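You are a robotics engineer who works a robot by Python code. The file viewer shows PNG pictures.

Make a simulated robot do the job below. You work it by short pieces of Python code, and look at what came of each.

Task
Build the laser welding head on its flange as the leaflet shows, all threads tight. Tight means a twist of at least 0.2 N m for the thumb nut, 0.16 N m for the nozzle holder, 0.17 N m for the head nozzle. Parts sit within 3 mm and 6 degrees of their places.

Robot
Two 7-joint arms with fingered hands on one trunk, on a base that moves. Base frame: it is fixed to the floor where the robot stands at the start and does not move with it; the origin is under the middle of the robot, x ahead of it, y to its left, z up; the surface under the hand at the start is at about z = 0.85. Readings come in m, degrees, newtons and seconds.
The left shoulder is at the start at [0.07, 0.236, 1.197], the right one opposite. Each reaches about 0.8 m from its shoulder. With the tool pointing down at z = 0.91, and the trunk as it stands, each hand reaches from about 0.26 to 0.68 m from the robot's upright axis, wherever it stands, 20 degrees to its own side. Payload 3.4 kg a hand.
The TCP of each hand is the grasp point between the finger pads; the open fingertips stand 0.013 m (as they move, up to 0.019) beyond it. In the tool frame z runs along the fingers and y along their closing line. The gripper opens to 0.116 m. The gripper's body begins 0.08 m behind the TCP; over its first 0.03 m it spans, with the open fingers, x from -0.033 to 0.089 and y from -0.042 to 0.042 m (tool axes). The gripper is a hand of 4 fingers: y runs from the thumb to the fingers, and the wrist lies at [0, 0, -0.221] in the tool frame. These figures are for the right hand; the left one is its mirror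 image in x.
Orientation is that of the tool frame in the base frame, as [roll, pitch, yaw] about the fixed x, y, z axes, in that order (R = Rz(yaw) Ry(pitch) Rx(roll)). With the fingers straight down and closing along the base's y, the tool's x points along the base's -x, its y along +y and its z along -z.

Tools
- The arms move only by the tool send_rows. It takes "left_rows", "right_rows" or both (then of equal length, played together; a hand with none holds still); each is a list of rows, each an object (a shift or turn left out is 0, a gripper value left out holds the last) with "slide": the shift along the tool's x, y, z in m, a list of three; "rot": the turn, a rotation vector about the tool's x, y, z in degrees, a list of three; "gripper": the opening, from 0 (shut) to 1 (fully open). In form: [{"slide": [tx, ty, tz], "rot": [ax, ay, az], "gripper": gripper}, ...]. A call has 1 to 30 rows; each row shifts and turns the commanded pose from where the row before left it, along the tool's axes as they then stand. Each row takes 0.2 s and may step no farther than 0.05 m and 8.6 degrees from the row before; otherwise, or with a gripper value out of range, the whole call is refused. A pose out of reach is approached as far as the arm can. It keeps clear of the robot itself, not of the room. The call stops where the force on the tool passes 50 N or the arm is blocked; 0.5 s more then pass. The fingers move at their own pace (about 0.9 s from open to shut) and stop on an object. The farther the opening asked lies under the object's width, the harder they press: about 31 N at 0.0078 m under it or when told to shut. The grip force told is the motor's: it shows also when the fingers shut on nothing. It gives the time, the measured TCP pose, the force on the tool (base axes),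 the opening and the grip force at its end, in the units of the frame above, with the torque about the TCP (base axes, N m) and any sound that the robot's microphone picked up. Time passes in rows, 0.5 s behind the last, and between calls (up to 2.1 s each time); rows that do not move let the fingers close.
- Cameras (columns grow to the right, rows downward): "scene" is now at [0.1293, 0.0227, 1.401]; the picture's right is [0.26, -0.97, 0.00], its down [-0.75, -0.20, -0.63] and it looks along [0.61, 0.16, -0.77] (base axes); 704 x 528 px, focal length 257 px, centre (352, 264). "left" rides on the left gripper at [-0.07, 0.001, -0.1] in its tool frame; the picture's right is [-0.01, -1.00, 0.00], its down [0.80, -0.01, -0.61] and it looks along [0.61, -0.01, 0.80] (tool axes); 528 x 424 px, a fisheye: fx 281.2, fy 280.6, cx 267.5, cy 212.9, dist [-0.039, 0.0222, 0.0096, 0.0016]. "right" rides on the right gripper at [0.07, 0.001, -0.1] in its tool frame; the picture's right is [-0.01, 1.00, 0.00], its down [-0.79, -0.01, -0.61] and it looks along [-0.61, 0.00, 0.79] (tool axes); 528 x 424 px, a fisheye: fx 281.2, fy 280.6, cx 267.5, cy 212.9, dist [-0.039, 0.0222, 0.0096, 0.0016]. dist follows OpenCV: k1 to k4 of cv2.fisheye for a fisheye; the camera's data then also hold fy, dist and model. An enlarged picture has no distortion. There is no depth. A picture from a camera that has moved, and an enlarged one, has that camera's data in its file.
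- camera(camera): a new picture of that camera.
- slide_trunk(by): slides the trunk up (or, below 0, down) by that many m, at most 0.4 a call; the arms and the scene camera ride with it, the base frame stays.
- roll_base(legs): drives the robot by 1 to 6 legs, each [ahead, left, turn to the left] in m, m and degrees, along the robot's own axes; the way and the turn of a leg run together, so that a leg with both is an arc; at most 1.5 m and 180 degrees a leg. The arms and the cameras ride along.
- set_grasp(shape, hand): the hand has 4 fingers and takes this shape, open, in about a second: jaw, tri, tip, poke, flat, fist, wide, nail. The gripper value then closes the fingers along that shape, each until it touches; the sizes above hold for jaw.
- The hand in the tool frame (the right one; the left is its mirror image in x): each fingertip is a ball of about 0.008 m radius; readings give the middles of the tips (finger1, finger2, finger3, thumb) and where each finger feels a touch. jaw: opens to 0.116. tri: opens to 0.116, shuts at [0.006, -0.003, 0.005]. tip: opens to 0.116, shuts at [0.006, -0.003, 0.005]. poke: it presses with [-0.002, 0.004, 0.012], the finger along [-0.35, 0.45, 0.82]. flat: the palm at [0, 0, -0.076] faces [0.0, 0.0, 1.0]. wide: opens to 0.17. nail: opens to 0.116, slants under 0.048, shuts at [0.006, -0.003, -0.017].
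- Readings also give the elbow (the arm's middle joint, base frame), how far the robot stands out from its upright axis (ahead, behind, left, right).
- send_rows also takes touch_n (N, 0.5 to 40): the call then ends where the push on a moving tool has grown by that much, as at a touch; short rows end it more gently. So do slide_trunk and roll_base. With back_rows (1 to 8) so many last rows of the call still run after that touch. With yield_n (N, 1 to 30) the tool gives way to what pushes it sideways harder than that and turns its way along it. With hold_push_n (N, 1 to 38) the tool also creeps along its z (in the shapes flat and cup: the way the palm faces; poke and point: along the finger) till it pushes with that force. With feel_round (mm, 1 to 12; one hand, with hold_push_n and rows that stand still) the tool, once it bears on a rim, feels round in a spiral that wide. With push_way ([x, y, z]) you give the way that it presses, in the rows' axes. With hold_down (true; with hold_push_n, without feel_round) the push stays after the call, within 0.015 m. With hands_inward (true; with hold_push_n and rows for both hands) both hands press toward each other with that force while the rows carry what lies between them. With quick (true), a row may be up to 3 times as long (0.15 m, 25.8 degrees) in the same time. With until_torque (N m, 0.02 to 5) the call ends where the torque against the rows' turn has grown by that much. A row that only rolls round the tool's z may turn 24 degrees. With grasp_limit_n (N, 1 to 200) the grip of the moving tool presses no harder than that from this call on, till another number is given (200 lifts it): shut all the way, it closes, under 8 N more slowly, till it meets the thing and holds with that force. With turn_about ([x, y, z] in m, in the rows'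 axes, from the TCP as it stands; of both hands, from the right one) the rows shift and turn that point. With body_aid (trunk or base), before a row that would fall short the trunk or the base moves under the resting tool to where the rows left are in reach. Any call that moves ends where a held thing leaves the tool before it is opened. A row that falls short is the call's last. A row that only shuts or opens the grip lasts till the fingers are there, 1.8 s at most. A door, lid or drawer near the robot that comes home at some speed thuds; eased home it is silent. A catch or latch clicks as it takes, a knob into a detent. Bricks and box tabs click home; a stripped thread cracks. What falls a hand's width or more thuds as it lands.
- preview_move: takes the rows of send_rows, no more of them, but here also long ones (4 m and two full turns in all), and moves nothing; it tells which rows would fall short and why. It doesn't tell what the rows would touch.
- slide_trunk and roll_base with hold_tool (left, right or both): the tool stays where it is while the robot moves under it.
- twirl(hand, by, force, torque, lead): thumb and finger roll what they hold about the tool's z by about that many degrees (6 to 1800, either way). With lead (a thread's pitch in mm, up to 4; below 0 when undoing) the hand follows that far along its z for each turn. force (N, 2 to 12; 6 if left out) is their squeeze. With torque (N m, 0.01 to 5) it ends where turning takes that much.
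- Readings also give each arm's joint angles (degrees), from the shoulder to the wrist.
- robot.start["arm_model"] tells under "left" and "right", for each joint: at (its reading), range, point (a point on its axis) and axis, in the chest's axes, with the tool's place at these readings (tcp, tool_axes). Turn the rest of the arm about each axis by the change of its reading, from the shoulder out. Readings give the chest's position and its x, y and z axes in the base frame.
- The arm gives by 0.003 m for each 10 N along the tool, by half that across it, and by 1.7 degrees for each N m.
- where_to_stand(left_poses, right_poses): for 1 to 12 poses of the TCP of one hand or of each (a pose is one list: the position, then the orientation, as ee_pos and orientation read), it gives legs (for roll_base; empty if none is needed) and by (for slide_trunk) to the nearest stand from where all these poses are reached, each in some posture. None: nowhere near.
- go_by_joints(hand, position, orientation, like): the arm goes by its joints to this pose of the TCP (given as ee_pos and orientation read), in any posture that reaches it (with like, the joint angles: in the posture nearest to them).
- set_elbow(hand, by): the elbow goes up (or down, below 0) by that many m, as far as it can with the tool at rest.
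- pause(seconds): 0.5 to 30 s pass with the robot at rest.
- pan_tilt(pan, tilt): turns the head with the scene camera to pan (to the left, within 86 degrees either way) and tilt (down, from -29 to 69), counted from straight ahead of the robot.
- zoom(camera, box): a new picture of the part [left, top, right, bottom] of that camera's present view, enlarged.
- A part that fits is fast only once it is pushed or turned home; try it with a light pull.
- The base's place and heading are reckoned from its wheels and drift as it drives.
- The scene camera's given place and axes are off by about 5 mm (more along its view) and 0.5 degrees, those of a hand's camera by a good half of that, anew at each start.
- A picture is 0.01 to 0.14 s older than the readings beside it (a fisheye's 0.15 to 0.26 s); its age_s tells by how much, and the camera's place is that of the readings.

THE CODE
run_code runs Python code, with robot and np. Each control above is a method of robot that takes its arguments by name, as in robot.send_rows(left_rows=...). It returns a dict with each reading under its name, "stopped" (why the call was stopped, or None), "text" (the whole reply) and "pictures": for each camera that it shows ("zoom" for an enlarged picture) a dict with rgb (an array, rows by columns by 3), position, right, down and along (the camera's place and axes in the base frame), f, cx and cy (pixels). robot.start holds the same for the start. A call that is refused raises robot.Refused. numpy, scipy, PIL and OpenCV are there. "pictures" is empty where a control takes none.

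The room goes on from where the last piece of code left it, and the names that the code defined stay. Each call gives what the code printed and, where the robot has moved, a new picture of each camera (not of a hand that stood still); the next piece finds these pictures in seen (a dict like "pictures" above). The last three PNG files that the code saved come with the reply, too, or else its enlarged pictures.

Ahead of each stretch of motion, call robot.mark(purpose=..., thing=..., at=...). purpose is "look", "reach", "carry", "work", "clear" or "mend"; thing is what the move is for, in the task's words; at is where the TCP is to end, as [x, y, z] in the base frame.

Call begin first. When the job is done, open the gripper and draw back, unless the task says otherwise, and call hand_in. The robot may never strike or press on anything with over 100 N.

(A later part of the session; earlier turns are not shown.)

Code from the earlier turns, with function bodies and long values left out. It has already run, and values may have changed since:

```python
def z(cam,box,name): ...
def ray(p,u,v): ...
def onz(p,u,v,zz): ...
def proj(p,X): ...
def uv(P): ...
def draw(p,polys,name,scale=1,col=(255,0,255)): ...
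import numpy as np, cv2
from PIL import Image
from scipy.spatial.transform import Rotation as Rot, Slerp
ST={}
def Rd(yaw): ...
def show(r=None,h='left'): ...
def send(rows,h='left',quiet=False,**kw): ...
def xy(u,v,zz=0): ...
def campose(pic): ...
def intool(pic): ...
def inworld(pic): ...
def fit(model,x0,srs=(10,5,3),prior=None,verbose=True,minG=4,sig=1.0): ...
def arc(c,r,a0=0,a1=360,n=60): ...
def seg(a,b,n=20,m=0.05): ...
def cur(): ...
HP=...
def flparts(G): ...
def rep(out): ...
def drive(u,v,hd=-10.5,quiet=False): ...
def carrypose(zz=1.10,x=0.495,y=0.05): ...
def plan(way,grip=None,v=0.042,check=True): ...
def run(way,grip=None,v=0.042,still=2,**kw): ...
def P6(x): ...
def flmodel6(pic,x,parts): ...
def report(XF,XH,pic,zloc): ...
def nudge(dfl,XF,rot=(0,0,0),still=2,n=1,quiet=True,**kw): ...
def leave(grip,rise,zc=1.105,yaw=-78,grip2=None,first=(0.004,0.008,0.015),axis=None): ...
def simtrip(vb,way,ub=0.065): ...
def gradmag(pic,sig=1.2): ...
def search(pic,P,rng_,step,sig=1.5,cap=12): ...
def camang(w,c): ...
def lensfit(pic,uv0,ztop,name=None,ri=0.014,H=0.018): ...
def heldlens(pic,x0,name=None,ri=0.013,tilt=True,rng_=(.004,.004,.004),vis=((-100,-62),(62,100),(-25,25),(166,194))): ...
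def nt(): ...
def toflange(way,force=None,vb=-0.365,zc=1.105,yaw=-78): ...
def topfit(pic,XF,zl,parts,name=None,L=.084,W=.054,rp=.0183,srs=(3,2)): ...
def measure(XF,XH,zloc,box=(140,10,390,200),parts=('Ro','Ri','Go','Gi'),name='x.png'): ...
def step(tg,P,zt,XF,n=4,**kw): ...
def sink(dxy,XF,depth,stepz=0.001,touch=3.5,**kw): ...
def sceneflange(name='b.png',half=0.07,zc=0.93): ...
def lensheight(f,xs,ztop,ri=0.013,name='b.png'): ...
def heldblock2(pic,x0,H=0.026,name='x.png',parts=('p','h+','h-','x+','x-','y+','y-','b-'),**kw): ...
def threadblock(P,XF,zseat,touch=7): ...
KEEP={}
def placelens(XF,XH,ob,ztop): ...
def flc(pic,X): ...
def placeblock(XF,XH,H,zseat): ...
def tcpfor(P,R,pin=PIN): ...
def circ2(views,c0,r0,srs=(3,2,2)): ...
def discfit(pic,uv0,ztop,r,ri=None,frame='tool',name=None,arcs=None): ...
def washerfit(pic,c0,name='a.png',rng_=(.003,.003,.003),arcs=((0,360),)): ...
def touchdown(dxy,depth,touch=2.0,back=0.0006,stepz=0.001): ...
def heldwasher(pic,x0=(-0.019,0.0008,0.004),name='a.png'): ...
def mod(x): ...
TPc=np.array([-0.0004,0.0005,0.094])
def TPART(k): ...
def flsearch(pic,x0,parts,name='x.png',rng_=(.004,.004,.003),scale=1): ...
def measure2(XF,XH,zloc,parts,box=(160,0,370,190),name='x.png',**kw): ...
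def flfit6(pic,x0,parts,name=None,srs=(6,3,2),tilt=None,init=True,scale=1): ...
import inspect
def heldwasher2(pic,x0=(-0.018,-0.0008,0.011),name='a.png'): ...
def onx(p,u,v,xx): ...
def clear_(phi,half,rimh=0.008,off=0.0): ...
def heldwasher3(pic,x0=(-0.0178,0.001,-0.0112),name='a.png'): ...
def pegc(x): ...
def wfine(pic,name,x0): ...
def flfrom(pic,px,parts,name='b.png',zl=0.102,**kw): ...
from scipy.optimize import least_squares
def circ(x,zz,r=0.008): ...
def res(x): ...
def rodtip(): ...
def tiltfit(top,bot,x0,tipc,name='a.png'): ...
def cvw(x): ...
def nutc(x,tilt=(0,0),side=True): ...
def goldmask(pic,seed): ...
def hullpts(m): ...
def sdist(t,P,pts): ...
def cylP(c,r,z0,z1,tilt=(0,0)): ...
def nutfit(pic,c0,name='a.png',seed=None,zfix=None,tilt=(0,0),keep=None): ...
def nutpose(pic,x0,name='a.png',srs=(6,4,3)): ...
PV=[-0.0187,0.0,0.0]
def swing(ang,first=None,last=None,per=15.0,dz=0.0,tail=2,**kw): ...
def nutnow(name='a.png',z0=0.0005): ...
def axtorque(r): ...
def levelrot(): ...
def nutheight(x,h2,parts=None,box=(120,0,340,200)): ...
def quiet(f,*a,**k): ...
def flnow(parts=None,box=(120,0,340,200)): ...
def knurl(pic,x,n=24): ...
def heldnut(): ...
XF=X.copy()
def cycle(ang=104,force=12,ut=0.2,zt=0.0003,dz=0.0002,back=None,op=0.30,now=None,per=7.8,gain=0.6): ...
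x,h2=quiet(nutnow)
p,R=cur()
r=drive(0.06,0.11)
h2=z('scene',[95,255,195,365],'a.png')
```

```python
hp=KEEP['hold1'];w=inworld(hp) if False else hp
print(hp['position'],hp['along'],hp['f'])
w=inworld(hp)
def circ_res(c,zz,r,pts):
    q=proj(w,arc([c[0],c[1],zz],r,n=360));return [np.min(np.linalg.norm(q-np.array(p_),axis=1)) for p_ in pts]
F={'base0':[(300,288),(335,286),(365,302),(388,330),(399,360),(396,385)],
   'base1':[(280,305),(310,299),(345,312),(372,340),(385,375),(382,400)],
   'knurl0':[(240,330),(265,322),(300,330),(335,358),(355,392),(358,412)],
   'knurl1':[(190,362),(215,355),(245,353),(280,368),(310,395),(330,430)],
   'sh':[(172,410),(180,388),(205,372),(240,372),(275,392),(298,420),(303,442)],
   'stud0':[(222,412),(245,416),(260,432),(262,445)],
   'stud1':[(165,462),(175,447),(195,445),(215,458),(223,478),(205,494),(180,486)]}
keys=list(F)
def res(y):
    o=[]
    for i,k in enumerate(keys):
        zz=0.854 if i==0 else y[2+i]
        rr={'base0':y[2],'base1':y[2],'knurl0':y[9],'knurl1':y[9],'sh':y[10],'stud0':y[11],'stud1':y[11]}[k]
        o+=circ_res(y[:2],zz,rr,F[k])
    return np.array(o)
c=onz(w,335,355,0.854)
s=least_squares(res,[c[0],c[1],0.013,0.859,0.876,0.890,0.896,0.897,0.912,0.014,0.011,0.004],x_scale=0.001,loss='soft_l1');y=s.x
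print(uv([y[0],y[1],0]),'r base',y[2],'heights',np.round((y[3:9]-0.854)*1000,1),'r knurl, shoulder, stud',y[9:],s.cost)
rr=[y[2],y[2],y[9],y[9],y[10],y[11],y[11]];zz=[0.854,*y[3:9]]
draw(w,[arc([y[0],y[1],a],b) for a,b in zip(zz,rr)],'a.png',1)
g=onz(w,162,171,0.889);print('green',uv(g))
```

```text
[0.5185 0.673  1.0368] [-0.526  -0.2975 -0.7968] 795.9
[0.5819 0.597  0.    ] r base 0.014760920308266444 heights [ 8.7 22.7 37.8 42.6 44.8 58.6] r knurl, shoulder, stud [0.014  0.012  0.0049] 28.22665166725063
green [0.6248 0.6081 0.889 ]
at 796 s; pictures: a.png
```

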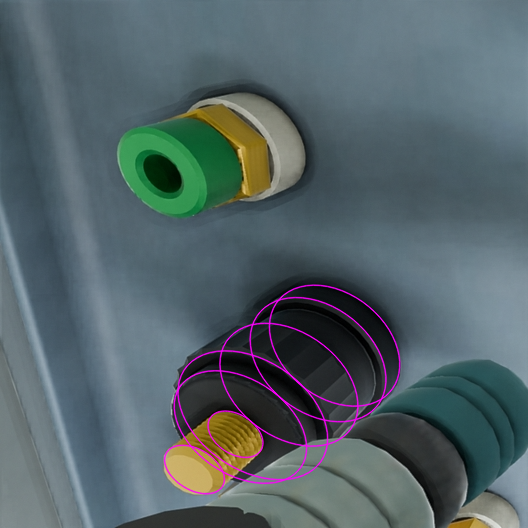

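```python
print(np.array(HP))
HU=np.array([0.590,0.602]);
for yw in (65,150):
    R=Rd(yw);T=tcpfor(xy(*HU,0.854+0.0335),R,np.array([-0.019,0.001,0.005]))
    way=[(xy(0.53,0.27,1.09),Rd(10+(yw-10)*0.45)),(T+[0,0,.13]-xy(0.02,0.07,0),R),(T+[0,0,.06],R),(T,R)]
    rows,ok=plan(way)
    print(yw,'max v of hand',max(uv(T+R@h_)[1] for h_ in HP))
```

```text
[[-0.033 -0.03   0.02 ]
 [-0.033  0.03   0.02 ]
 [-0.033 -0.06  -0.04 ]
 [-0.033  0.06  -0.04 ]
 [-0.033 -0.045 -0.1  ]
 [-0.033  0.045 -0.1  ]
 [ 0.033 -0.03   0.02 ]
 [ 0.033  0.03   0.02 ]
 [ 0.033 -0.06  -0.04 ]
 [ 0.033  0.06  -0.04 ]
 [ 0.033 -0.045 -0.1  ]
 [ 0.033  0.045 -0.1  ]
 [-0.09  -0.02  -0.08 ]
 [-0.09  -0.02  -0.12 ]
 [-0.09   0.02  -0.08 ]
 [-0.09   0.02  -0.12 ]
 [ 0.06   0.    -0.12 ]]
  q end [  84.  104. -110.   81.  -84.   64.  -40.] q2max 114 q1min 84 q4max 126 q5min -90 q6max 100 q7 -40..4 elbow vmax 0.568 err 0.0000 leaf 0.038
   20 every row is in reach
65 max v of hand 0.6686021200454917
  q end [  82.   98. -109.   73.  -80.   64.   43.] q2max 109 q1min 82 q4max 126 q5min -90 q6max 100 q7 -1..59 elbow vmax 0.564 err 0.0000 leaf 0.035
   24 every row is in reach
150 max v of hand 0.6670538238691625
at 796 s; pictures: scene
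```

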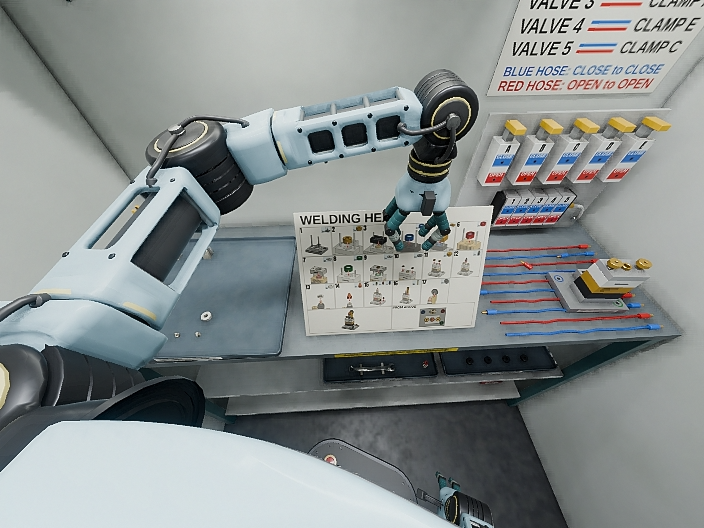

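```python
R=Rd(150);T=tcpfor(xy(*HU,0.854+0.0335),R,np.array([-0.019,0.001,0.005]))
r=run([(xy(0.53,0.27,1.09),Rd(73)),(T+[0,0,.10]-xy(0.01,0.035,0),R)],grip=0.345)
pl=robot.camera(camera='left')['pictures']['left'];KEEP['hold2']=pl
h=z('left',[170,20,400,250],'a.png')
h2=z('scene',[90,200,220,330],'b.png')
```

```text
q end [ 87. 107. -94.  89. -89.  83.  52.] q2max 108 q1min 87 q4max 126 q5min -90 q6max 100 q7 -1..52 elbow vmax 0.564 err 0.0000 leaf 0.035
   20 every row is in reach
t 801.7 stop None | p [0.4304 0.6888 0.9927] yaw 149.80 z [-0.0021  0.0033 -1.    ] F [-0.2, -0.4, 0.4] T [0.03, 0.0, -0.01] gap 0.0396 gf 0.1
   q [84.1, 106.8, -91.9, 89.6, -88.5, 82.5, 52.4] elb [0.1333, 0.62, 1.2565] base [0.0303, 0.1262, -9.9] chest z 1.2493
   > left_mean force: [0.16, 0.38, -0.14]
   > right_mean force: [0.15, -0.16, -0.21]
   > left joints allow a turn about the tool's z of: [220.0, -120.0]
   cam-pose [0.4286 0.689  0.9932] yaw 149.90 z [-0.0029  0.0038 -1.    ]
at 802 s; pictures: scene, left, a.png, b.png
```

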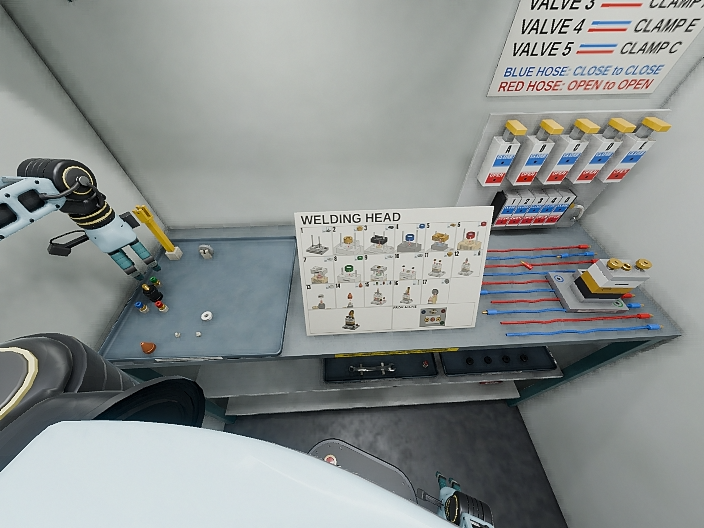

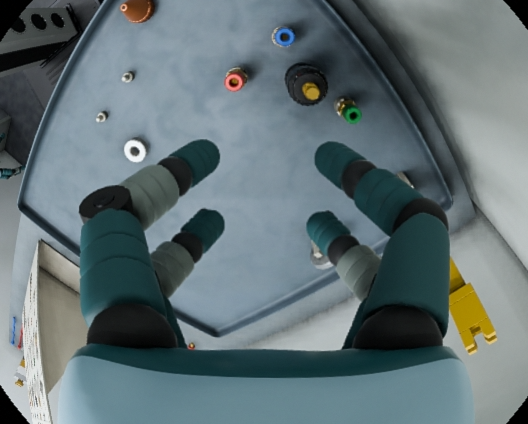

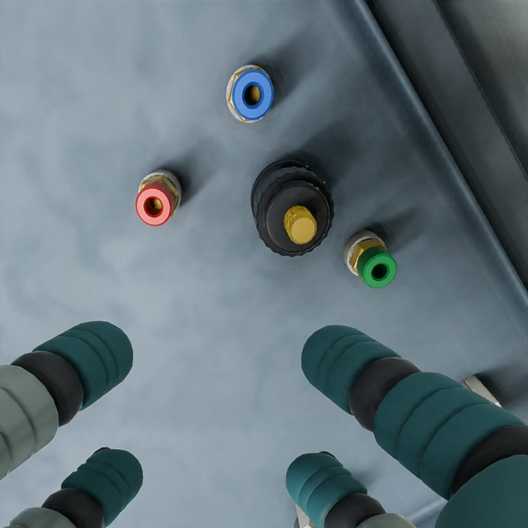

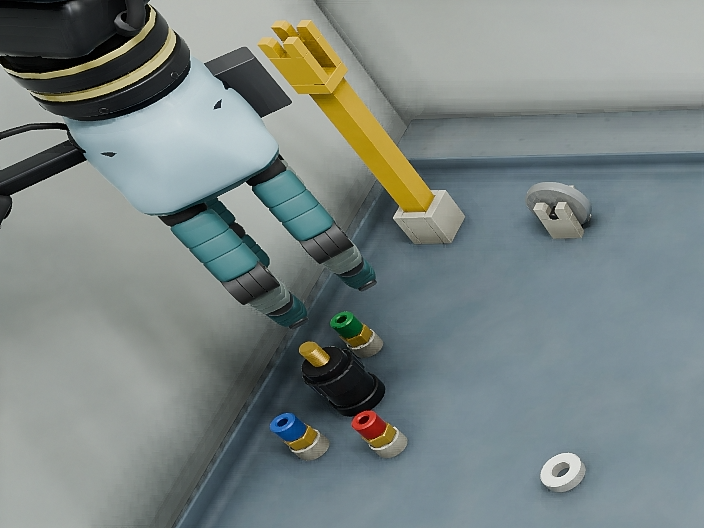

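```python
w=inworld(h);KEEP['post3']=h2
Hs=uv(onz(w,302,230,0.9125));G=uv(onz(w,379,270,.889));B_=uv(onz(w,253,94,.889));Rr=uv(onz(w,153,206,.889))
print('holder',Hs,'green',G,'blue',B_,'red',Rr)
print('scene: holder',uv(onz(h2,309,349,.9125)),'green',uv(onz(h2,342,320,.889)),'blue',uv(onz(h2,283,422,.889)),'red',uv(onz(h2,364,419,.889)))
print('bench edge',uv(onz(w,437,5,.85)),uv(onz(w,524,160,.85)),'rim',uv(onz(w,362,0,.868)),uv(onz(w,528,283,.868)))
w0=inworld(pl);print('corner',uv(onz(w0,473,200,.85)),'scene corner',uv(onz(h2,408,123,.85)))
pc,Rc=campose(pl);print('tcp',uv(pc))
for yw in (145,150,155,160):
    Rw=Rd(yw);out=[]
    for nm,F_ in (('G',G),('B',B_),('R',Rr)):
        q=Rw.T@(xy(F_[0],F_[1],0)-xy(Hs[0],Hs[1],0))
        dp=min(np.hypot(q[0],max(0,abs(q[1])-0.030)),9);di=np.hypot(q[0]-0.038,max(0,abs(q[1])-0.030))
        out.append('%s (%.0f,%.0f) pinch %.1f idle %.1f'%(nm,q[0]*1e3,q[1]*1e3,dp*1e3,di*1e3))
    print(yw,out)
h3=z('scene',[35,215,105,270],'c.png')
```

```text
holder [0.5911 0.5961 0.9125] green [0.6316 0.608  0.889 ] blue [0.5521 0.6102 0.889 ] red [0.5508 0.56   0.889 ]
scene: holder [0.5917 0.6016 0.9125] green [0.6325 0.6129 0.889 ] blue [0.5532 0.614  0.889 ] red [0.553  0.5645 0.889 ]
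bench edge [0.5821 0.6776 0.85  ] [0.653  0.6792 0.85  ] rim [0.5601 0.6546 0.868 ] [0.6936 0.6539 0.868 ]
corner [0.8468 0.6794 0.85  ] scene corner [0.873  0.6864 0.85  ]
tcp [0.5923 0.5546 0.9932]
145 ['G (17,-39) pinch 19.0 idle 22.8', 'B (-36,21) pinch 35.9 idle 73.9', 'R (2,54) pinch 24.1 idle 43.5']
150 ['G (20,-37) pinch 21.4 idle 19.2', 'B (-38,18) pinch 37.5 idle 75.5', 'R (-3,54) pinch 24.2 idle 47.4']
155 ['G (23,-35) pinch 23.9 idle 15.5', 'B (-39,14) pinch 38.9 idle 76.9', 'R (-8,54) pinch 24.7 idle 51.3']
160 ['G (26,-33) pinch 26.5 idle 12.1', 'B (-40,11) pinch 40.0 idle 78.0', 'R (-12,53) pinch 25.8 idle 55.1']
at 802 s; pictures: c.png
```

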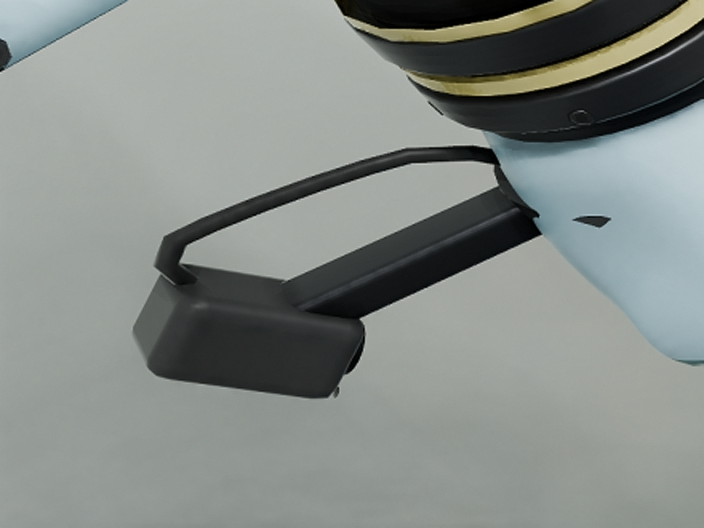

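```python
def tool_of(pic,pc,Rc):
    q=dict(pic);q['position']=Rc.T@(np.array(pic['position'])-pc)
    for k in('right','down','along'):q[k]=Rc.T@np.array(pic[k])
    return q
def ony(p,u,v,yy):
    o,d=ray(p,u,v);return o+d*(yy-o[1])/d[1]
ts=tool_of(h3,pc,Rc);print('cam in tool',ts['position'])
for px,yy in [((358,352),0),((133,332),-0.015),((155,372),0.015),((180,300),0.015),((325,398),0.015),((160,265),0)]: print(px,ony(ts,*px,yy))
ts2=tool_of(h2,pc,Rc)
for px,yy in [((245,46),-0.03),((292,102),-0.03),((262,118),0.0),((245,46),0.0),((292,102),0.0)]: print('box',px,ony(ts2,*px,yy))
```

```text
cam in tool [ 0.0416  0.6151 -0.4625]
(358, 352) [-0.0713  0.     -0.1023]
(133, 332) [-0.0947 -0.015  -0.1155]
(155, 372) [-0.0911  0.015  -0.1235]
(180, 300) [-0.0798  0.015  -0.134 ]
(325, 398) [-0.0778  0.015  -0.1054]
(160, 265) [-0.0804  0.     -0.1333]
box (245, 46) [ 0.0463 -0.03   -0.1132]
box (292, 102) [ 0.0466 -0.03   -0.0743]
box (262, 118) [ 0.0311  0.     -0.0913]
box (245, 46) [ 0.046   0.     -0.1294]
box (292, 102) [ 0.0463  0.     -0.0924]
at 802 s; pictures: none, as the robot has not moved
```

```python
R=Rd(148);HW=xy(Hs[0],Hs[1],0.854);T=tcpfor(HW+[0,0,0.0335],R,np.array([-0.019,0.001,0.005]))
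robot.mark(purpose='reach',thing='nozzle holder',at=T.tolist())
r=run([(T+[0,0,.068],R),(T+[0,0,.034],R)],v=0.022)
h=z('left',[205,90,335,220],'a.png');t=intool(h);pc,Rc=campose(h);print(Rc.T@(HW+[0,0,0.0585]-pc))
Image.fromarray(np.clip(255*(h['rgb']/255.)**0.6,0,255).astype(np.uint8)).save('b.png')
```

```text
q end [  81.  100. -102.   77.  -84.   70.   43.] q2max 106 q1min 81 q4max 89 q5min -88 q6max 82 q7 43..52 elbow vmax 0.566 err 0.0000 leaf 0.293
   6 every row is in reach
t 803.3 stop None | p [0.4357 0.7197 0.9261] yaw 148.20 z [ 0.0039 -0.0004 -1.    ] F [-1.2, 0.0, -0.1] T [0.02, -0.03, 0.01] gap 0.0396 gf 0.0
   q [79.3, 100.1, -100.4, 76.9, -83.0, 70.0, 43.4] elb [0.1633, 0.6195, 1.247] base [0.0303, 0.1262, -9.9] chest z 1.2493
   > left_mean force: [0.46, -0.11, -0.5]
   > right_mean force: [0.26, -0.09, -0.22]
   > left joints allow a turn about the tool's z of: [210.0, -130.0]
   cam-pose [0.4378 0.7206 0.9255] yaw 148.19 z [ 0.0029 -0.0025 -1.    ]
[-0.0223  0.0042  0.0129]
at 803 s; pictures: scene, left, a.png, b.png
```

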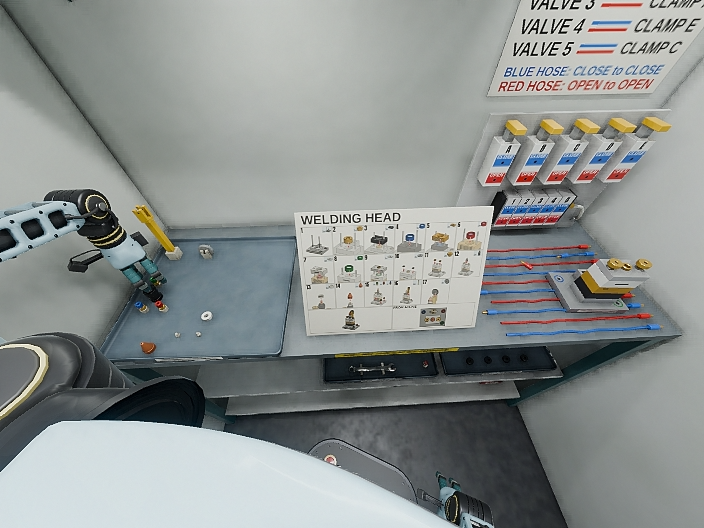

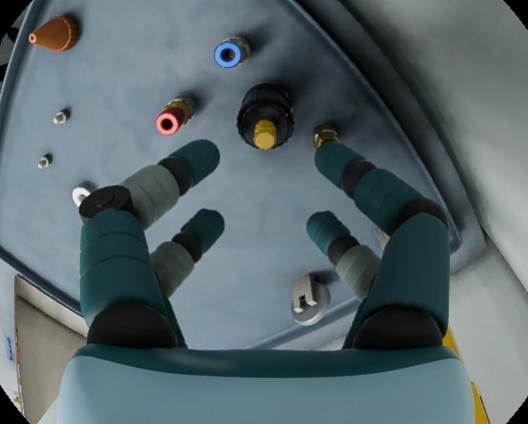

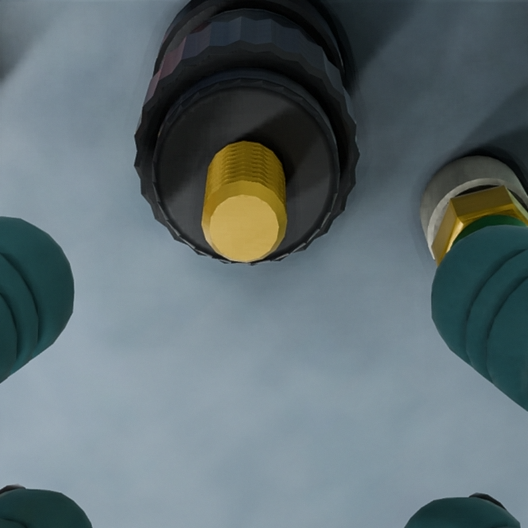

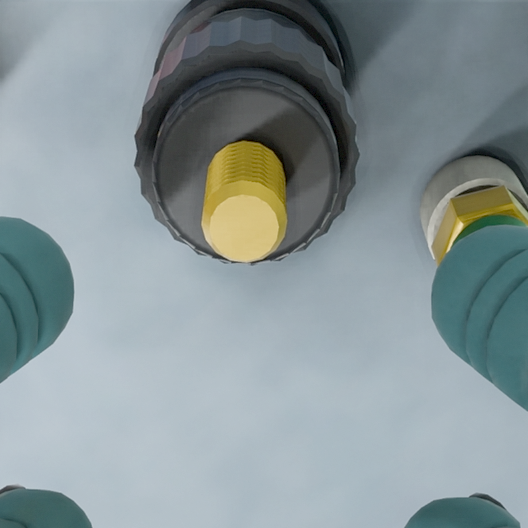

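```python
h=z('left',[222,72,312,162],'a.png')
def gam(pic,g=0.55):
    q=dict(pic);q['rgb']=np.clip(255*(pic['rgb']/255.)**g,0,255).astype(np.uint8);return q
t=intool(gam(h));zf=pc[2]-0.854
def HC(c,P):   # holder circles; P: (r,h,a0,a1)
    return [arc([c[0],c[1],c[2]-hh],rr,a0,a1,40) for rr,hh,a0,a1 in P]
def mod(y):
    return HC([y[0],y[1],zf],[(y[2],y[3],0,360),(y[4],y[5],110,250),(y[6],y[7],100,260),(y[6],y[7],-80,80),(y[8],y[9],110,250),(y[8],y[9],-85,-25),(y[8],y[9],25,85),(y[8],y[10],130,230),(y[11],0,130,230),(y[11],y[12],130,230)])
c0=onz(t,*proj(t,onz(intool(z('left',[205,90,335,220],'c.png')),244,228,zf-0.0585)[None])[0],zf-0.0585);print(c0)
y0=[c0[0],c0[1],0.0038,0.0585,0.0047,0.0435,0.011,0.043,0.0139,0.036,0.023,0.0145,0.008]
draw(t,mod(y0),'b.png',1)
y=fit(lambda y:[(t,P) for P in mod(y)],y0,srs=(8,5,3),minG=0.7);print(np.round(y*1000,1))
draw(t,mod(y),'a.png',1)
Image.fromarray(t['rgb']).save('c.png')
```

```text
[-0.023   0.0018  0.013 ]
fit [-0.0231  0.0018  0.0041  0.059   0.0049  0.0436  0.011   0.0431  0.0138  0.0364  0.0228  0.0149  0.0083] n 392 of 400 inl 0.62 med 0.69 px
[-23.1   1.8   4.1  59.    4.9  43.6  11.   43.1  13.8  36.4  22.8  14.8   8.3]
at 803 s; pictures: b.png, a.png, c.png
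```

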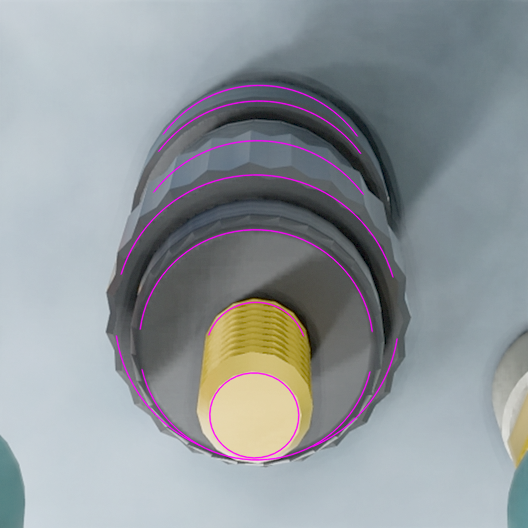

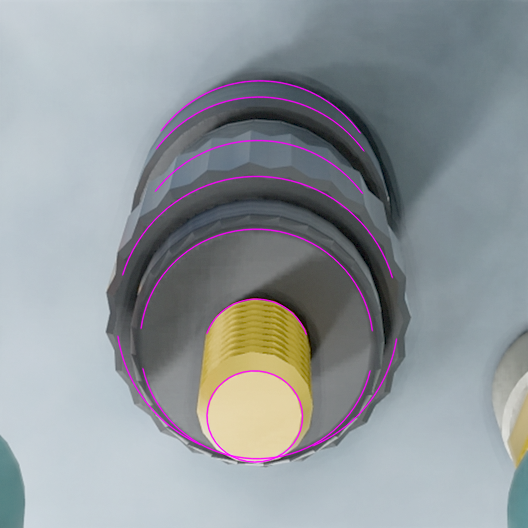

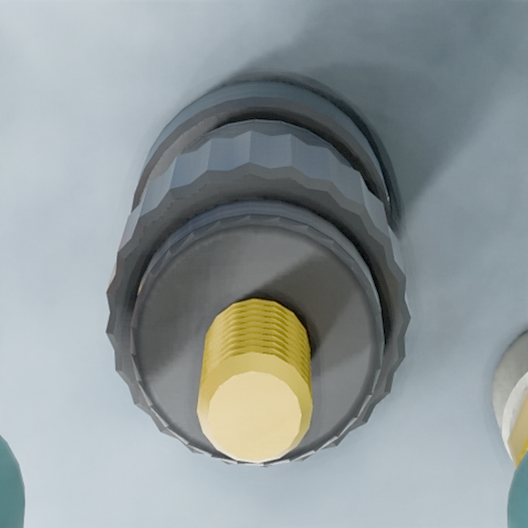

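```python
HM=[(0.0041,0.059,0,360),(0.0049,0.0436,110,250),(0.011,0.0431,110,250),(0.0149,0.0,140,220),(0.0149,0.0083,140,220)]
def holdpose(pic,x0,name='a.png',pr=(1,1,.001,.1,.1),srs=(6,4,3),model=None):
    t=intool(gam(pic));model=model or HM
    def cv_(x):  # x: point on the axis 32.5 mm over the foot, tilt
        Rw=Rot.from_rotvec([x[3],x[4],0]).as_matrix()
        return [arc([0,0,0.0325-hh],rr,a0,a1,40)@Rw.T+x[:3] for rr,hh,a0,a1 in model]
    x0=np.array(x0,float);x0[:2]+=search(t,np.concatenate(cv_(x0)[:2]),(.004,.004,0),(.0002,.0002,1))[:2]
    x=fit(lambda x:[(t,P) for P in cv_(x)],x0,srs=srs,minG=0.7,prior=list(pr));draw(t,cv_(x),name,1)
    Rw=Rot.from_rotvec([x[3],x[4],0]).as_matrix();print('tilt deg',np.degrees(x[3:5]),'foot',x[:3]+Rw@[0,0,0.0325]);return x
d=np.array([y[0]+0.0189,y[1]-0.0009,zf-0.0375])
r=send([{'slide':[d[0]*.55,d[1]*.5,0.007]},{'slide':[d[0]*.3,d[1]*.3,0.010]},{'slide':[0,0,0.008]},{'slide':[0,0,d[2]-0.028]},{'slide':[0,0,0.003]},{},{}],touch_n=6);print(r.get('left_touch'))
h=z('left',[200,95,335,230],'b.png');pc,Rc=campose(h);print(pc)
x=holdpose(h,[-0.019,0.001,pc[2]-0.8865,0,0])
```

```text
t 805.3 stop None | p [0.4326 0.721  0.8911] yaw 148.30 z [ 0.0021 -0.0033 -1.    ] F [0.8, 0.4, 0.0] T [0.0, 0.0, -0.01] gap 0.0396 gf 0.1
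   q [76.3, 97.7, -104.5, 74.5, -79.8, 63.3, 42.3] elb [0.176, 0.6186, 1.2439] base [0.0303, 0.1262, -9.9] chest z 1.2493
   > left_mean force: [-0.03, -0.11, 0.39]
   > right_mean force: [0.1, 0.14, -0.12]
   > left joints allow a turn about the tool's z of: [210.0, -130.0]
None
[0.433  0.7209 0.8911]
fit [-0.0185  0.0005  0.0046  0.0055 -0.0001] n 205 of 200 inl 0.72 med 0.48 px
tilt deg [ 0.316 -0.006] foot [-0.0185  0.0003  0.0371]
at 805 s; pictures: scene, left, b.png, a.png
```

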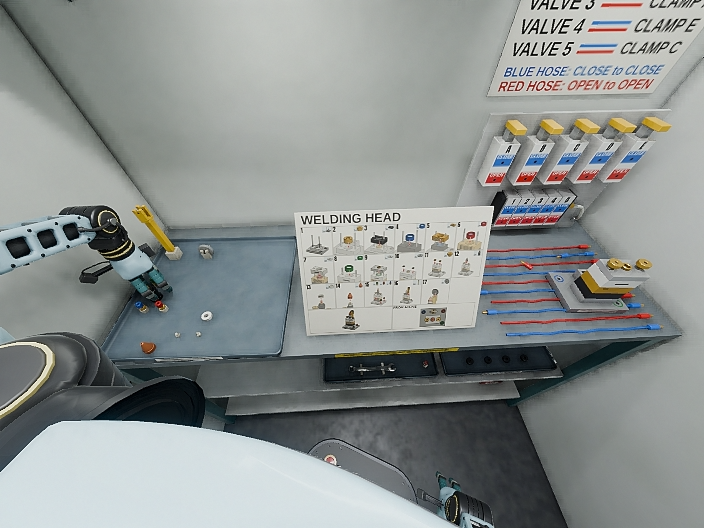

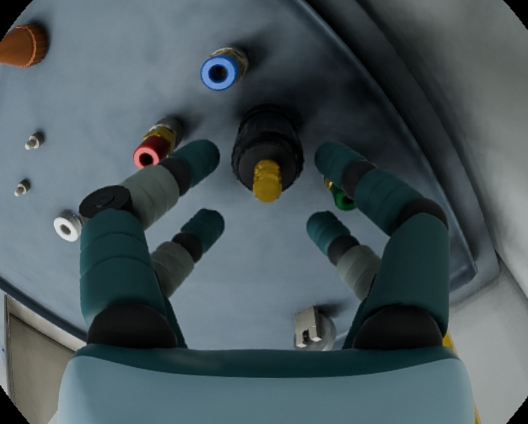

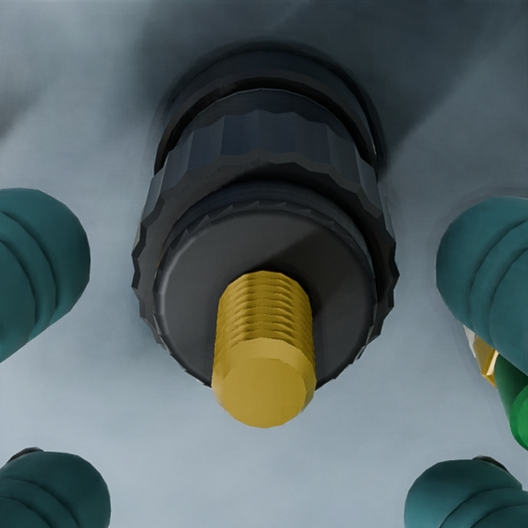

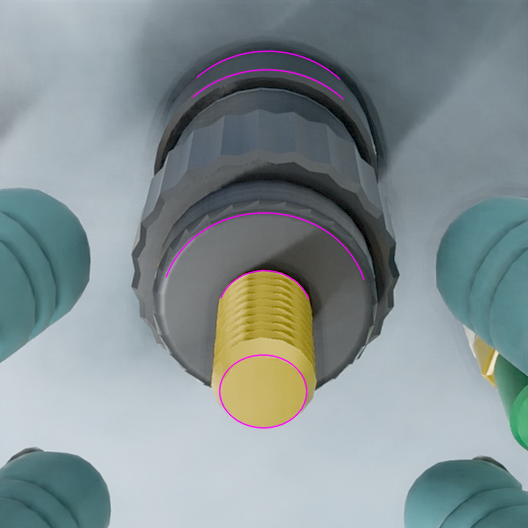

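```python
r=send([{'gripper':0.0},{},{},{},{}],grasp_limit_n=14);print(r['left_fingertips'],r.get('left_touch'))
robot.mark(purpose='carry',thing='nozzle holder',at=(P6(XF)[0]+P6(XF)[1]@np.array([-0.005,-0.018,0.135])).tolist())
r=send([{'slide':[0,0,-d]} for d in (0.003,0.008,0.014,0.016,0.012,0.006)]+[{},{}]);print(r['left_fingertips'],r.get('left_touch'))
h=z('left',[200,95,335,230],'b.png');x=holdpose(h,x)
h2=z('scene',[110,250,180,320],'c.png')
```

```text
t 807.6 stop None | p [0.4326 0.7208 0.8906] yaw 148.10 z [ 0.0015 -0.0009 -1.    ] F [0.0, 0.3, 0.1] T [-0.01, -0.05, -0.03] gap 0.016 gf 14.2
   q [76.3, 97.7, -104.5, 74.6, -79.8, 63.3, 42.3] elb [0.176, 0.6186, 1.2439] base [0.0303, 0.1262, -9.9] chest z 1.2493
   > left_mean force: [-0.03, -0.03, 0.11]
   > left_touch: [[-0.0189, 0.0154, 0.0044], -, -, [-0.0184, -0.0144, 0.0038]]
   > right_mean force: [-0.1, -0.03, -0.03]
   > left joints allow a turn about the tool's z of: [210.0, -130.0]
[[-0.0187, 0.021, 0.0041], [0.0187, 0.0052, 0.0032], [0.0188, -0.0048, 0.0044], [-0.0189, -0.0184, 0.0042]] [[-0.0189, 0.0154, 0.0044], None, None, [-0.0184, -0.0144, 0.0038]]
t 809.3 stop None | p [0.4322 0.7201 0.95  ] yaw 148.10 z [ 0.003  -0.0018 -1.    ] F [-0.6, 0.5, -1.1] T [-0.02, -0.02, -0.01] gap 0.016 gf 13.6
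   q [81.1, 103.0, -97.4, 79.8, -85.0, 74.4, 44.1] elb [0.1528, 0.6173, 1.2514] base [0.0303, 0.1262, -9.9] chest z 1.2493
   > left_mean force: [0.04, -0.14, -0.23]
   > left_touch: [[-0.0196, 0.0148, 0.0046], -, -, [-0.0181, -0.0135, 0.0039]]
   > right_mean force: [0.01, 0.31, -0.15]
   > left joints allow a turn about the tool's z of: [210.0, -120.0]
[[-0.0187, 0.021, 0.0041], [0.0187, 0.0052, 0.0032], [0.0188, -0.0048, 0.0044], [-0.0189, -0.0184, 0.0042]] [[-0.0196, 0.0148, 0.0046], None, None, [-0.0181, -0.0135, 0.0039]]
fit [-0.0186  0.0016  0.0036  0.016  -0.0059] n 205 of 200 inl 0.82 med 0.26 px
tilt deg [ 0.9142 -0.3372] foot [-0.0188  0.0011  0.0361]
at 809 s; pictures: scene, left, b.png, a.png, c.png
```

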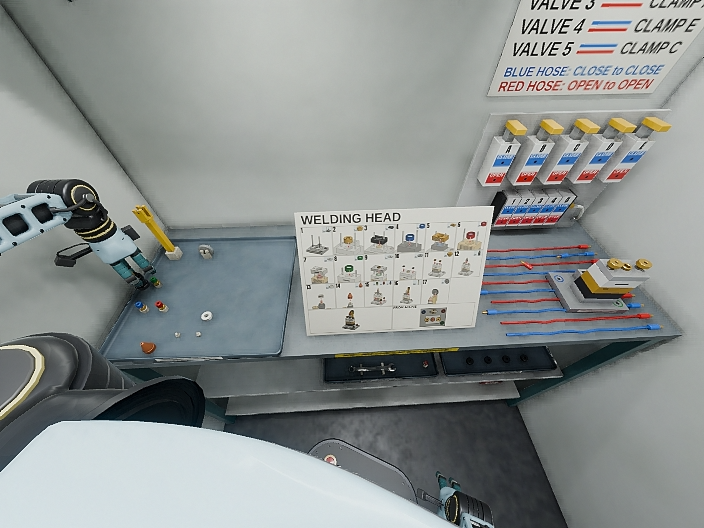

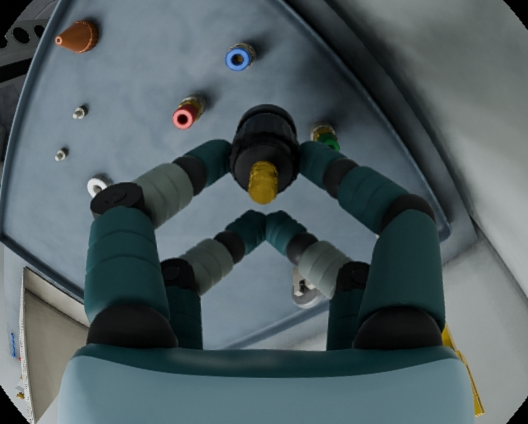

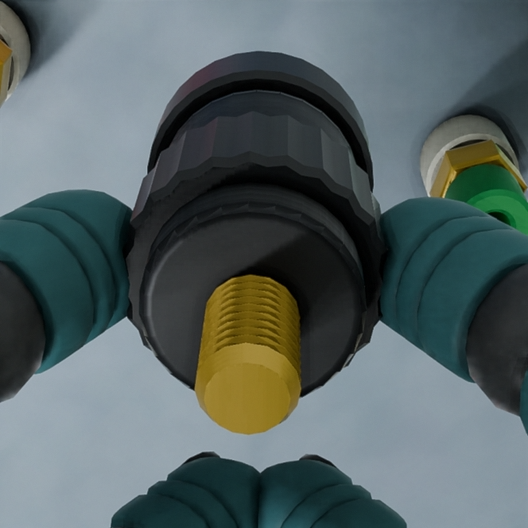

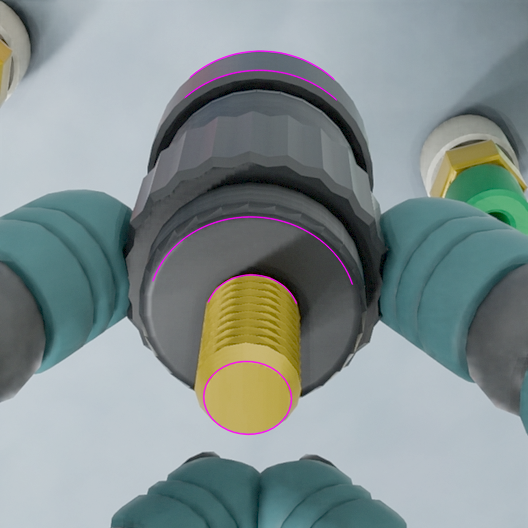

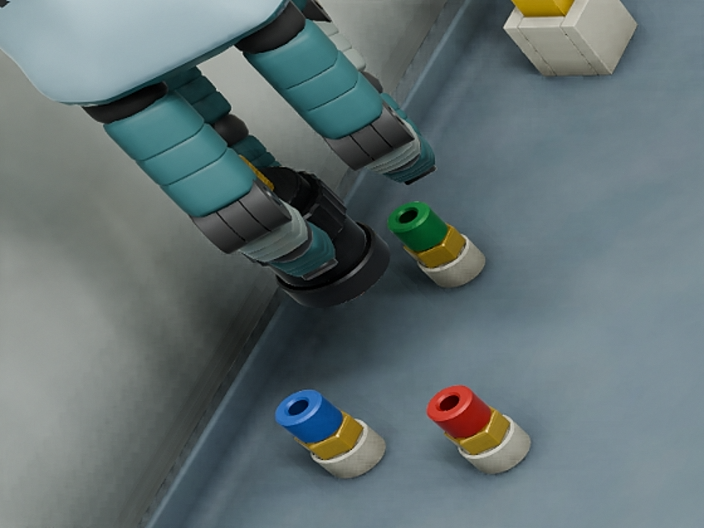

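```python
p,R=cur();xH=x.copy()
r=run([(p+xy(-0.005,-0.03,0.04),R),(xy(0.53,0.27,1.095),Rd(155)),(carrypose(1.12,0.49,0.05),Rd(165))],v=0.036,still=0)
if r and not r['stopped']:
    r=drive(0.06,-0.365);show(r)
print(ST['left_fingertips'],ST['left_touch'])
h=z('left',[200,95,335,230],'b.png');x=holdpose(h,xH)
h2=z('scene',[370,225,460,320],'c.png')
```

```text
q end [ 96.  21. -82.  84. -85. 101. 149.] q2max 108 q1min 81 q4max 126 q5min -89 q6max 102 q7 44..149 elbow vmax 0.567 err 0.0000 leaf 0.038
   21 every row is in reach
t 814.8 stop None | p [0.5214 0.0911 1.1207] yaw 164.80 z [-0.0031 -0.0046 -1.    ] F [0.2, -0.3, 0.0] T [0.01, -0.02, -0.03] gap 0.0159 gf 14.4
   q [97.9, 21.3, -83.8, 84.3, -83.3, 99.4, 148.7] elb [0.4116, 0.3724, 1.2914] base [0.0303, 0.1262, -9.9] chest z 1.2491
   > left_touch: [[-0.0195, 0.0153, 0.0034], -, -, [-0.0186, -0.0137, 0.0043]]
   > left joints allow a turn about the tool's z of: [320.0, -20.0]
   cam-pose [0.5213 0.0906 1.121 ] yaw 164.77 z [-0.0034 -0.0048 -1.    ]
base [ 0.056  -0.3656] -10.1 stop None t 817.8 []
t 817.8 stop None | p [ 0.6428 -0.3699  1.1218] yaw 164.30 z [-0.0002 -0.0072 -1.    ] F [-0.1, 0.2, -0.3] T [-0.01, 0.01, 0.01] gap 0.0159 gf 14.2
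   q [98.0, 21.3, -83.8, 84.4, -83.3, 99.5, 148.7] elb [0.5349, -0.0916, 1.2909] base [0.1487, -0.3387, -10.1] chest z 1.2488
   > left_touch: [[-0.0194, 0.0158, 0.0041], -, -, [-0.0184, -0.0134, 0.0044]]
[[-0.0192, 0.02, 0.0039], [0.0187, 0.0052, 0.0032], [0.0188, -0.0048, 0.0044], [-0.0189, -0.0184, 0.0042]] [[-0.0194, 0.0158, 0.0041], None, None, [-0.0184, -0.0134, 0.0044]]
fit [-0.0183  0.0014  0.0036  0.0136 -0.0102] n 204 of 200 inl 0.76 med 0.39 px
tilt deg [ 0.78   -0.5842] foot [-0.0186  0.0009  0.0361]
at 818 s; pictures: scene, right, left, b.png, a.png, c.png
```

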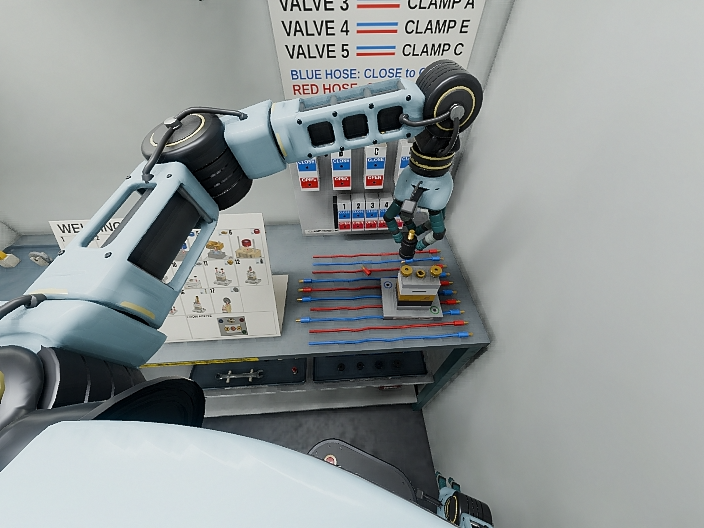

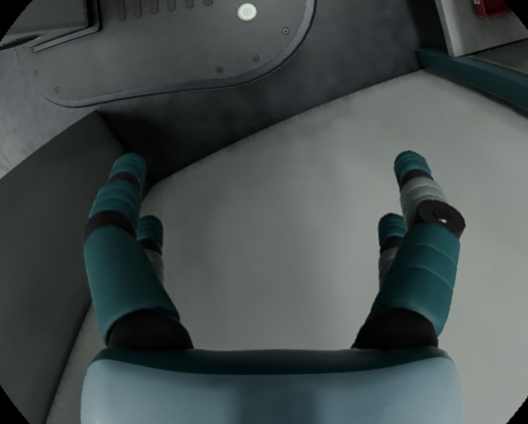

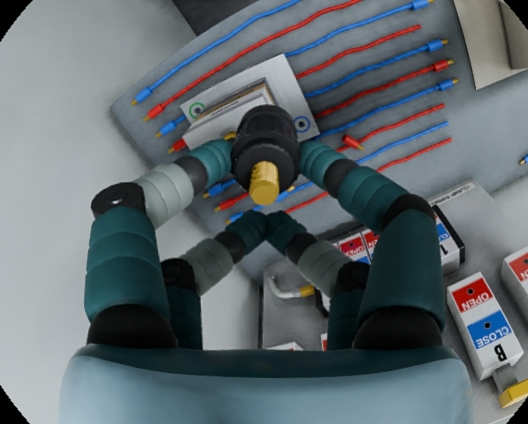

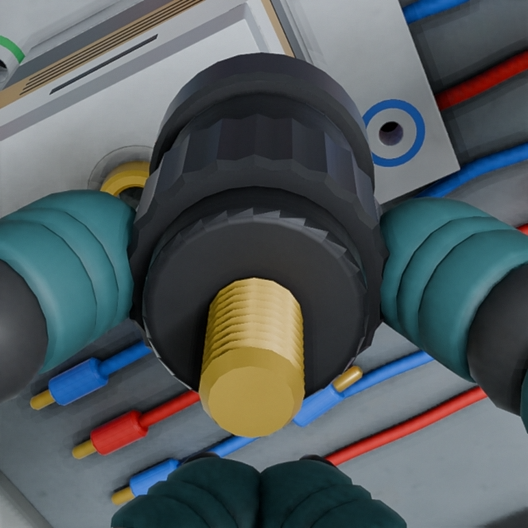

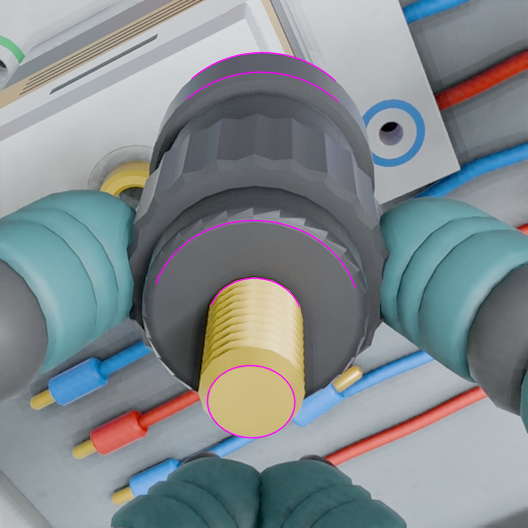

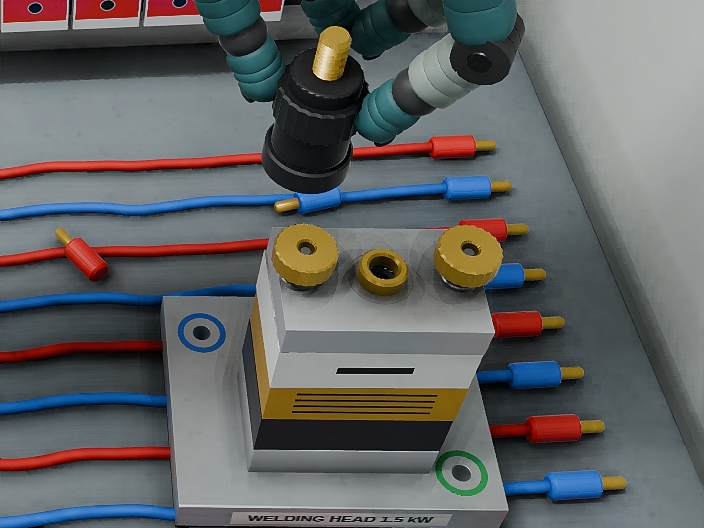

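```python
X00=np.zeros(6);w=inworld(h)
for k in ('Ro','Ri','Gi','Go'):
    try:
        P=flmodel6(w,X00,[k])[0][1];print(k,P[:-1].mean(0),np.linalg.norm(P[:,:2]-P[:-1,:2].mean(0),axis=1).mean(),len(P))
    except Exception as e: print(k,e)
```

```text
Ro only integers, slices (`:`), ellipsis (`...`), numpy.newaxis (`None`) and integer or boolean arrays are valid indices
Ri only integers, slices (`:`), ellipsis (`...`), numpy.newaxis (`None`) and integer or boolean arrays are valid indices
Gi only integers, slices (`:`), ellipsis (`...`), numpy.newaxis (`None`) and integer or boolean arrays are valid indices
Go only integers, slices (`:`), ellipsis (`...`), numpy.newaxis (`None`) and integer or boolean arrays are valid indices
at 818 s; pictures: none, as the robot has not moved
```

```python
import traceback
try: flmodel6(w,X00,['Ro'])
except Exception: traceback.print_exc()
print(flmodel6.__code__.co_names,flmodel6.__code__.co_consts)
print(type(G),G)
```

```text
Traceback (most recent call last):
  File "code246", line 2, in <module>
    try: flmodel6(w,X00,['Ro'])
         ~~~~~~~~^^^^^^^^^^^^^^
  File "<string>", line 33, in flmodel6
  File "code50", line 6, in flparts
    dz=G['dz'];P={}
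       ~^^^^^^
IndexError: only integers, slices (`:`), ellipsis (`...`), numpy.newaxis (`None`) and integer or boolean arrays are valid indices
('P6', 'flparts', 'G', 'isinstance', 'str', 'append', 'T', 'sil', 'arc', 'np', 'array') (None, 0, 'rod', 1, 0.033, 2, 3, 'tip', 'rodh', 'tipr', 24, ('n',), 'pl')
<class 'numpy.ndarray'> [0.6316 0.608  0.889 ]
at 818 s; pictures: none, as the robot has not moved
```

```python
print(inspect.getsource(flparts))
import gc,linecache
cands=[o for o in gc.get_objects() if isinstance(o,dict) and 'dz' in o and 'rodh' in o];print(cands)
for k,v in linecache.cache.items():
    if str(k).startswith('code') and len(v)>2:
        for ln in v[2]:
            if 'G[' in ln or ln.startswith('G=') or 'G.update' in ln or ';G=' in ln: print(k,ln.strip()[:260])
```

```text
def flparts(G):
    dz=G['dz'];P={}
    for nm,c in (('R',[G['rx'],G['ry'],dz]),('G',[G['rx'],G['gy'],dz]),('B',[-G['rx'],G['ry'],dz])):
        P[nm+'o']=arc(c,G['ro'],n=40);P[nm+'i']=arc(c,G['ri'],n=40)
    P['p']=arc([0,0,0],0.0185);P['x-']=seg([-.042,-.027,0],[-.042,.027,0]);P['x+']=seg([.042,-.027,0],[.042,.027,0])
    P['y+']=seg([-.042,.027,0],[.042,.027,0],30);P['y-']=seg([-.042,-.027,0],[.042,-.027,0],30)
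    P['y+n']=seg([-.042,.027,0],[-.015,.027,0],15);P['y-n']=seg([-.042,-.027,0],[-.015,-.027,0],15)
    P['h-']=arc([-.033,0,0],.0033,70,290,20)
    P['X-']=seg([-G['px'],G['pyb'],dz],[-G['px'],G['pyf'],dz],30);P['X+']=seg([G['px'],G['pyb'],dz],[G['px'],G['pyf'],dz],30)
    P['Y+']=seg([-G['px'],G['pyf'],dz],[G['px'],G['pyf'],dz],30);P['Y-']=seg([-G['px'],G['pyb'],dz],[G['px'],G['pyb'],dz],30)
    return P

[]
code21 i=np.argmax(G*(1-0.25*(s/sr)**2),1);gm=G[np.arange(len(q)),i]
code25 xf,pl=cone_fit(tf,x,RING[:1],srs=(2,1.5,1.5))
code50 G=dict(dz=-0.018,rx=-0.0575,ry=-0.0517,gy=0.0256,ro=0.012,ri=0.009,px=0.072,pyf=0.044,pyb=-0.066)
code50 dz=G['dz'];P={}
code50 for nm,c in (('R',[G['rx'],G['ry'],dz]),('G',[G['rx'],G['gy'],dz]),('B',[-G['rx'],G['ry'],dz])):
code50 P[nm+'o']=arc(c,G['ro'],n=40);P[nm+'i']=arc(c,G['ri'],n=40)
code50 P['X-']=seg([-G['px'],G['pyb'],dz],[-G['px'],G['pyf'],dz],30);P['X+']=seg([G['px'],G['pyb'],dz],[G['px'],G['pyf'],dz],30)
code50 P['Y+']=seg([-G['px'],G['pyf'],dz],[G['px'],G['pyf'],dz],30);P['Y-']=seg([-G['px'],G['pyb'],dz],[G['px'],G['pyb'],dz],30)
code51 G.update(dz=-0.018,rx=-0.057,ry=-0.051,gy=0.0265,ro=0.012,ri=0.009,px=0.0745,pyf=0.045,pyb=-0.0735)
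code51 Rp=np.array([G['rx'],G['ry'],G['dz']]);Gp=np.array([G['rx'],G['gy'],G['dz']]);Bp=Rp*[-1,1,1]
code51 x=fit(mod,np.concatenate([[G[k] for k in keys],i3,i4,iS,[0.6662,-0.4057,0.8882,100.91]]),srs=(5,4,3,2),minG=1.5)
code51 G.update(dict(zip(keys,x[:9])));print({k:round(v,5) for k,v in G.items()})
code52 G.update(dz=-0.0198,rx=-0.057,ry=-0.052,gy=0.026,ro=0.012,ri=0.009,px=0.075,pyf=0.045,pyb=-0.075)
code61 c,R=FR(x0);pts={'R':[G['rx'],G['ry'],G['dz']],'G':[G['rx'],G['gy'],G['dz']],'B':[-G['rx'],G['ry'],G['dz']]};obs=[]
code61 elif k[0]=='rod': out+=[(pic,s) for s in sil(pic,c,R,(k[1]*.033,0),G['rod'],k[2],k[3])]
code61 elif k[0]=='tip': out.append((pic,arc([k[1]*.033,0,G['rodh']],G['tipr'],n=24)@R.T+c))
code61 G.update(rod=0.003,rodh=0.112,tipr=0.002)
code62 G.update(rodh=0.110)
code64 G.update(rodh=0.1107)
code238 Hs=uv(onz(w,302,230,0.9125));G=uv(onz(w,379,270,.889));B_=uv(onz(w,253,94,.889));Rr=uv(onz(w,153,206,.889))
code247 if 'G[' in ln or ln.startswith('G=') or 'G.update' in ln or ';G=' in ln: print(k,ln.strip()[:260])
at 818 s; pictures: none, as the robot has not moved
```

```python
FIT={'G':G.copy(),'B':B_.copy(),'R':Rr.copy()}
G=dict(dz=-0.0198,rx=-0.057,ry=-0.052,gy=0.026,ro=0.012,ri=0.009,px=0.075,pyf=0.045,pyb=-0.075,rod=0.003,rodh=0.1107,tipr=0.002)
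hB=z('left',[165,35,335,165],'b.png')
parts=['Bo','Bi',('pl',arc([-0.057,0.026,-0.0198],0.012,20,200,30)),('pl',arc([-0.057,0.026,-0.0198],0.009,20,200,30)),'Y+',('pl',seg([-.04,.027,0],[.015,.027,0])+TPc),('pl',seg([0.075,0.04,-0.0198],[0.075,-0.07,-0.0198]))]
X=flsearch(hB,XF,parts,'b.png',rng_=(.006,.006,.002));print(X,XF)
```

```text
fit [  0.663   -0.4072   0.89   100.3781] n 210 of 210 inl 0.99 med 0.04 px
[  0.663   -0.4072   0.89   100.3781   0.       0.    ] [  0.6593  -0.4099   0.8896 100.3363   0.       0.    ]
at 818 s; pictures: b.png
```

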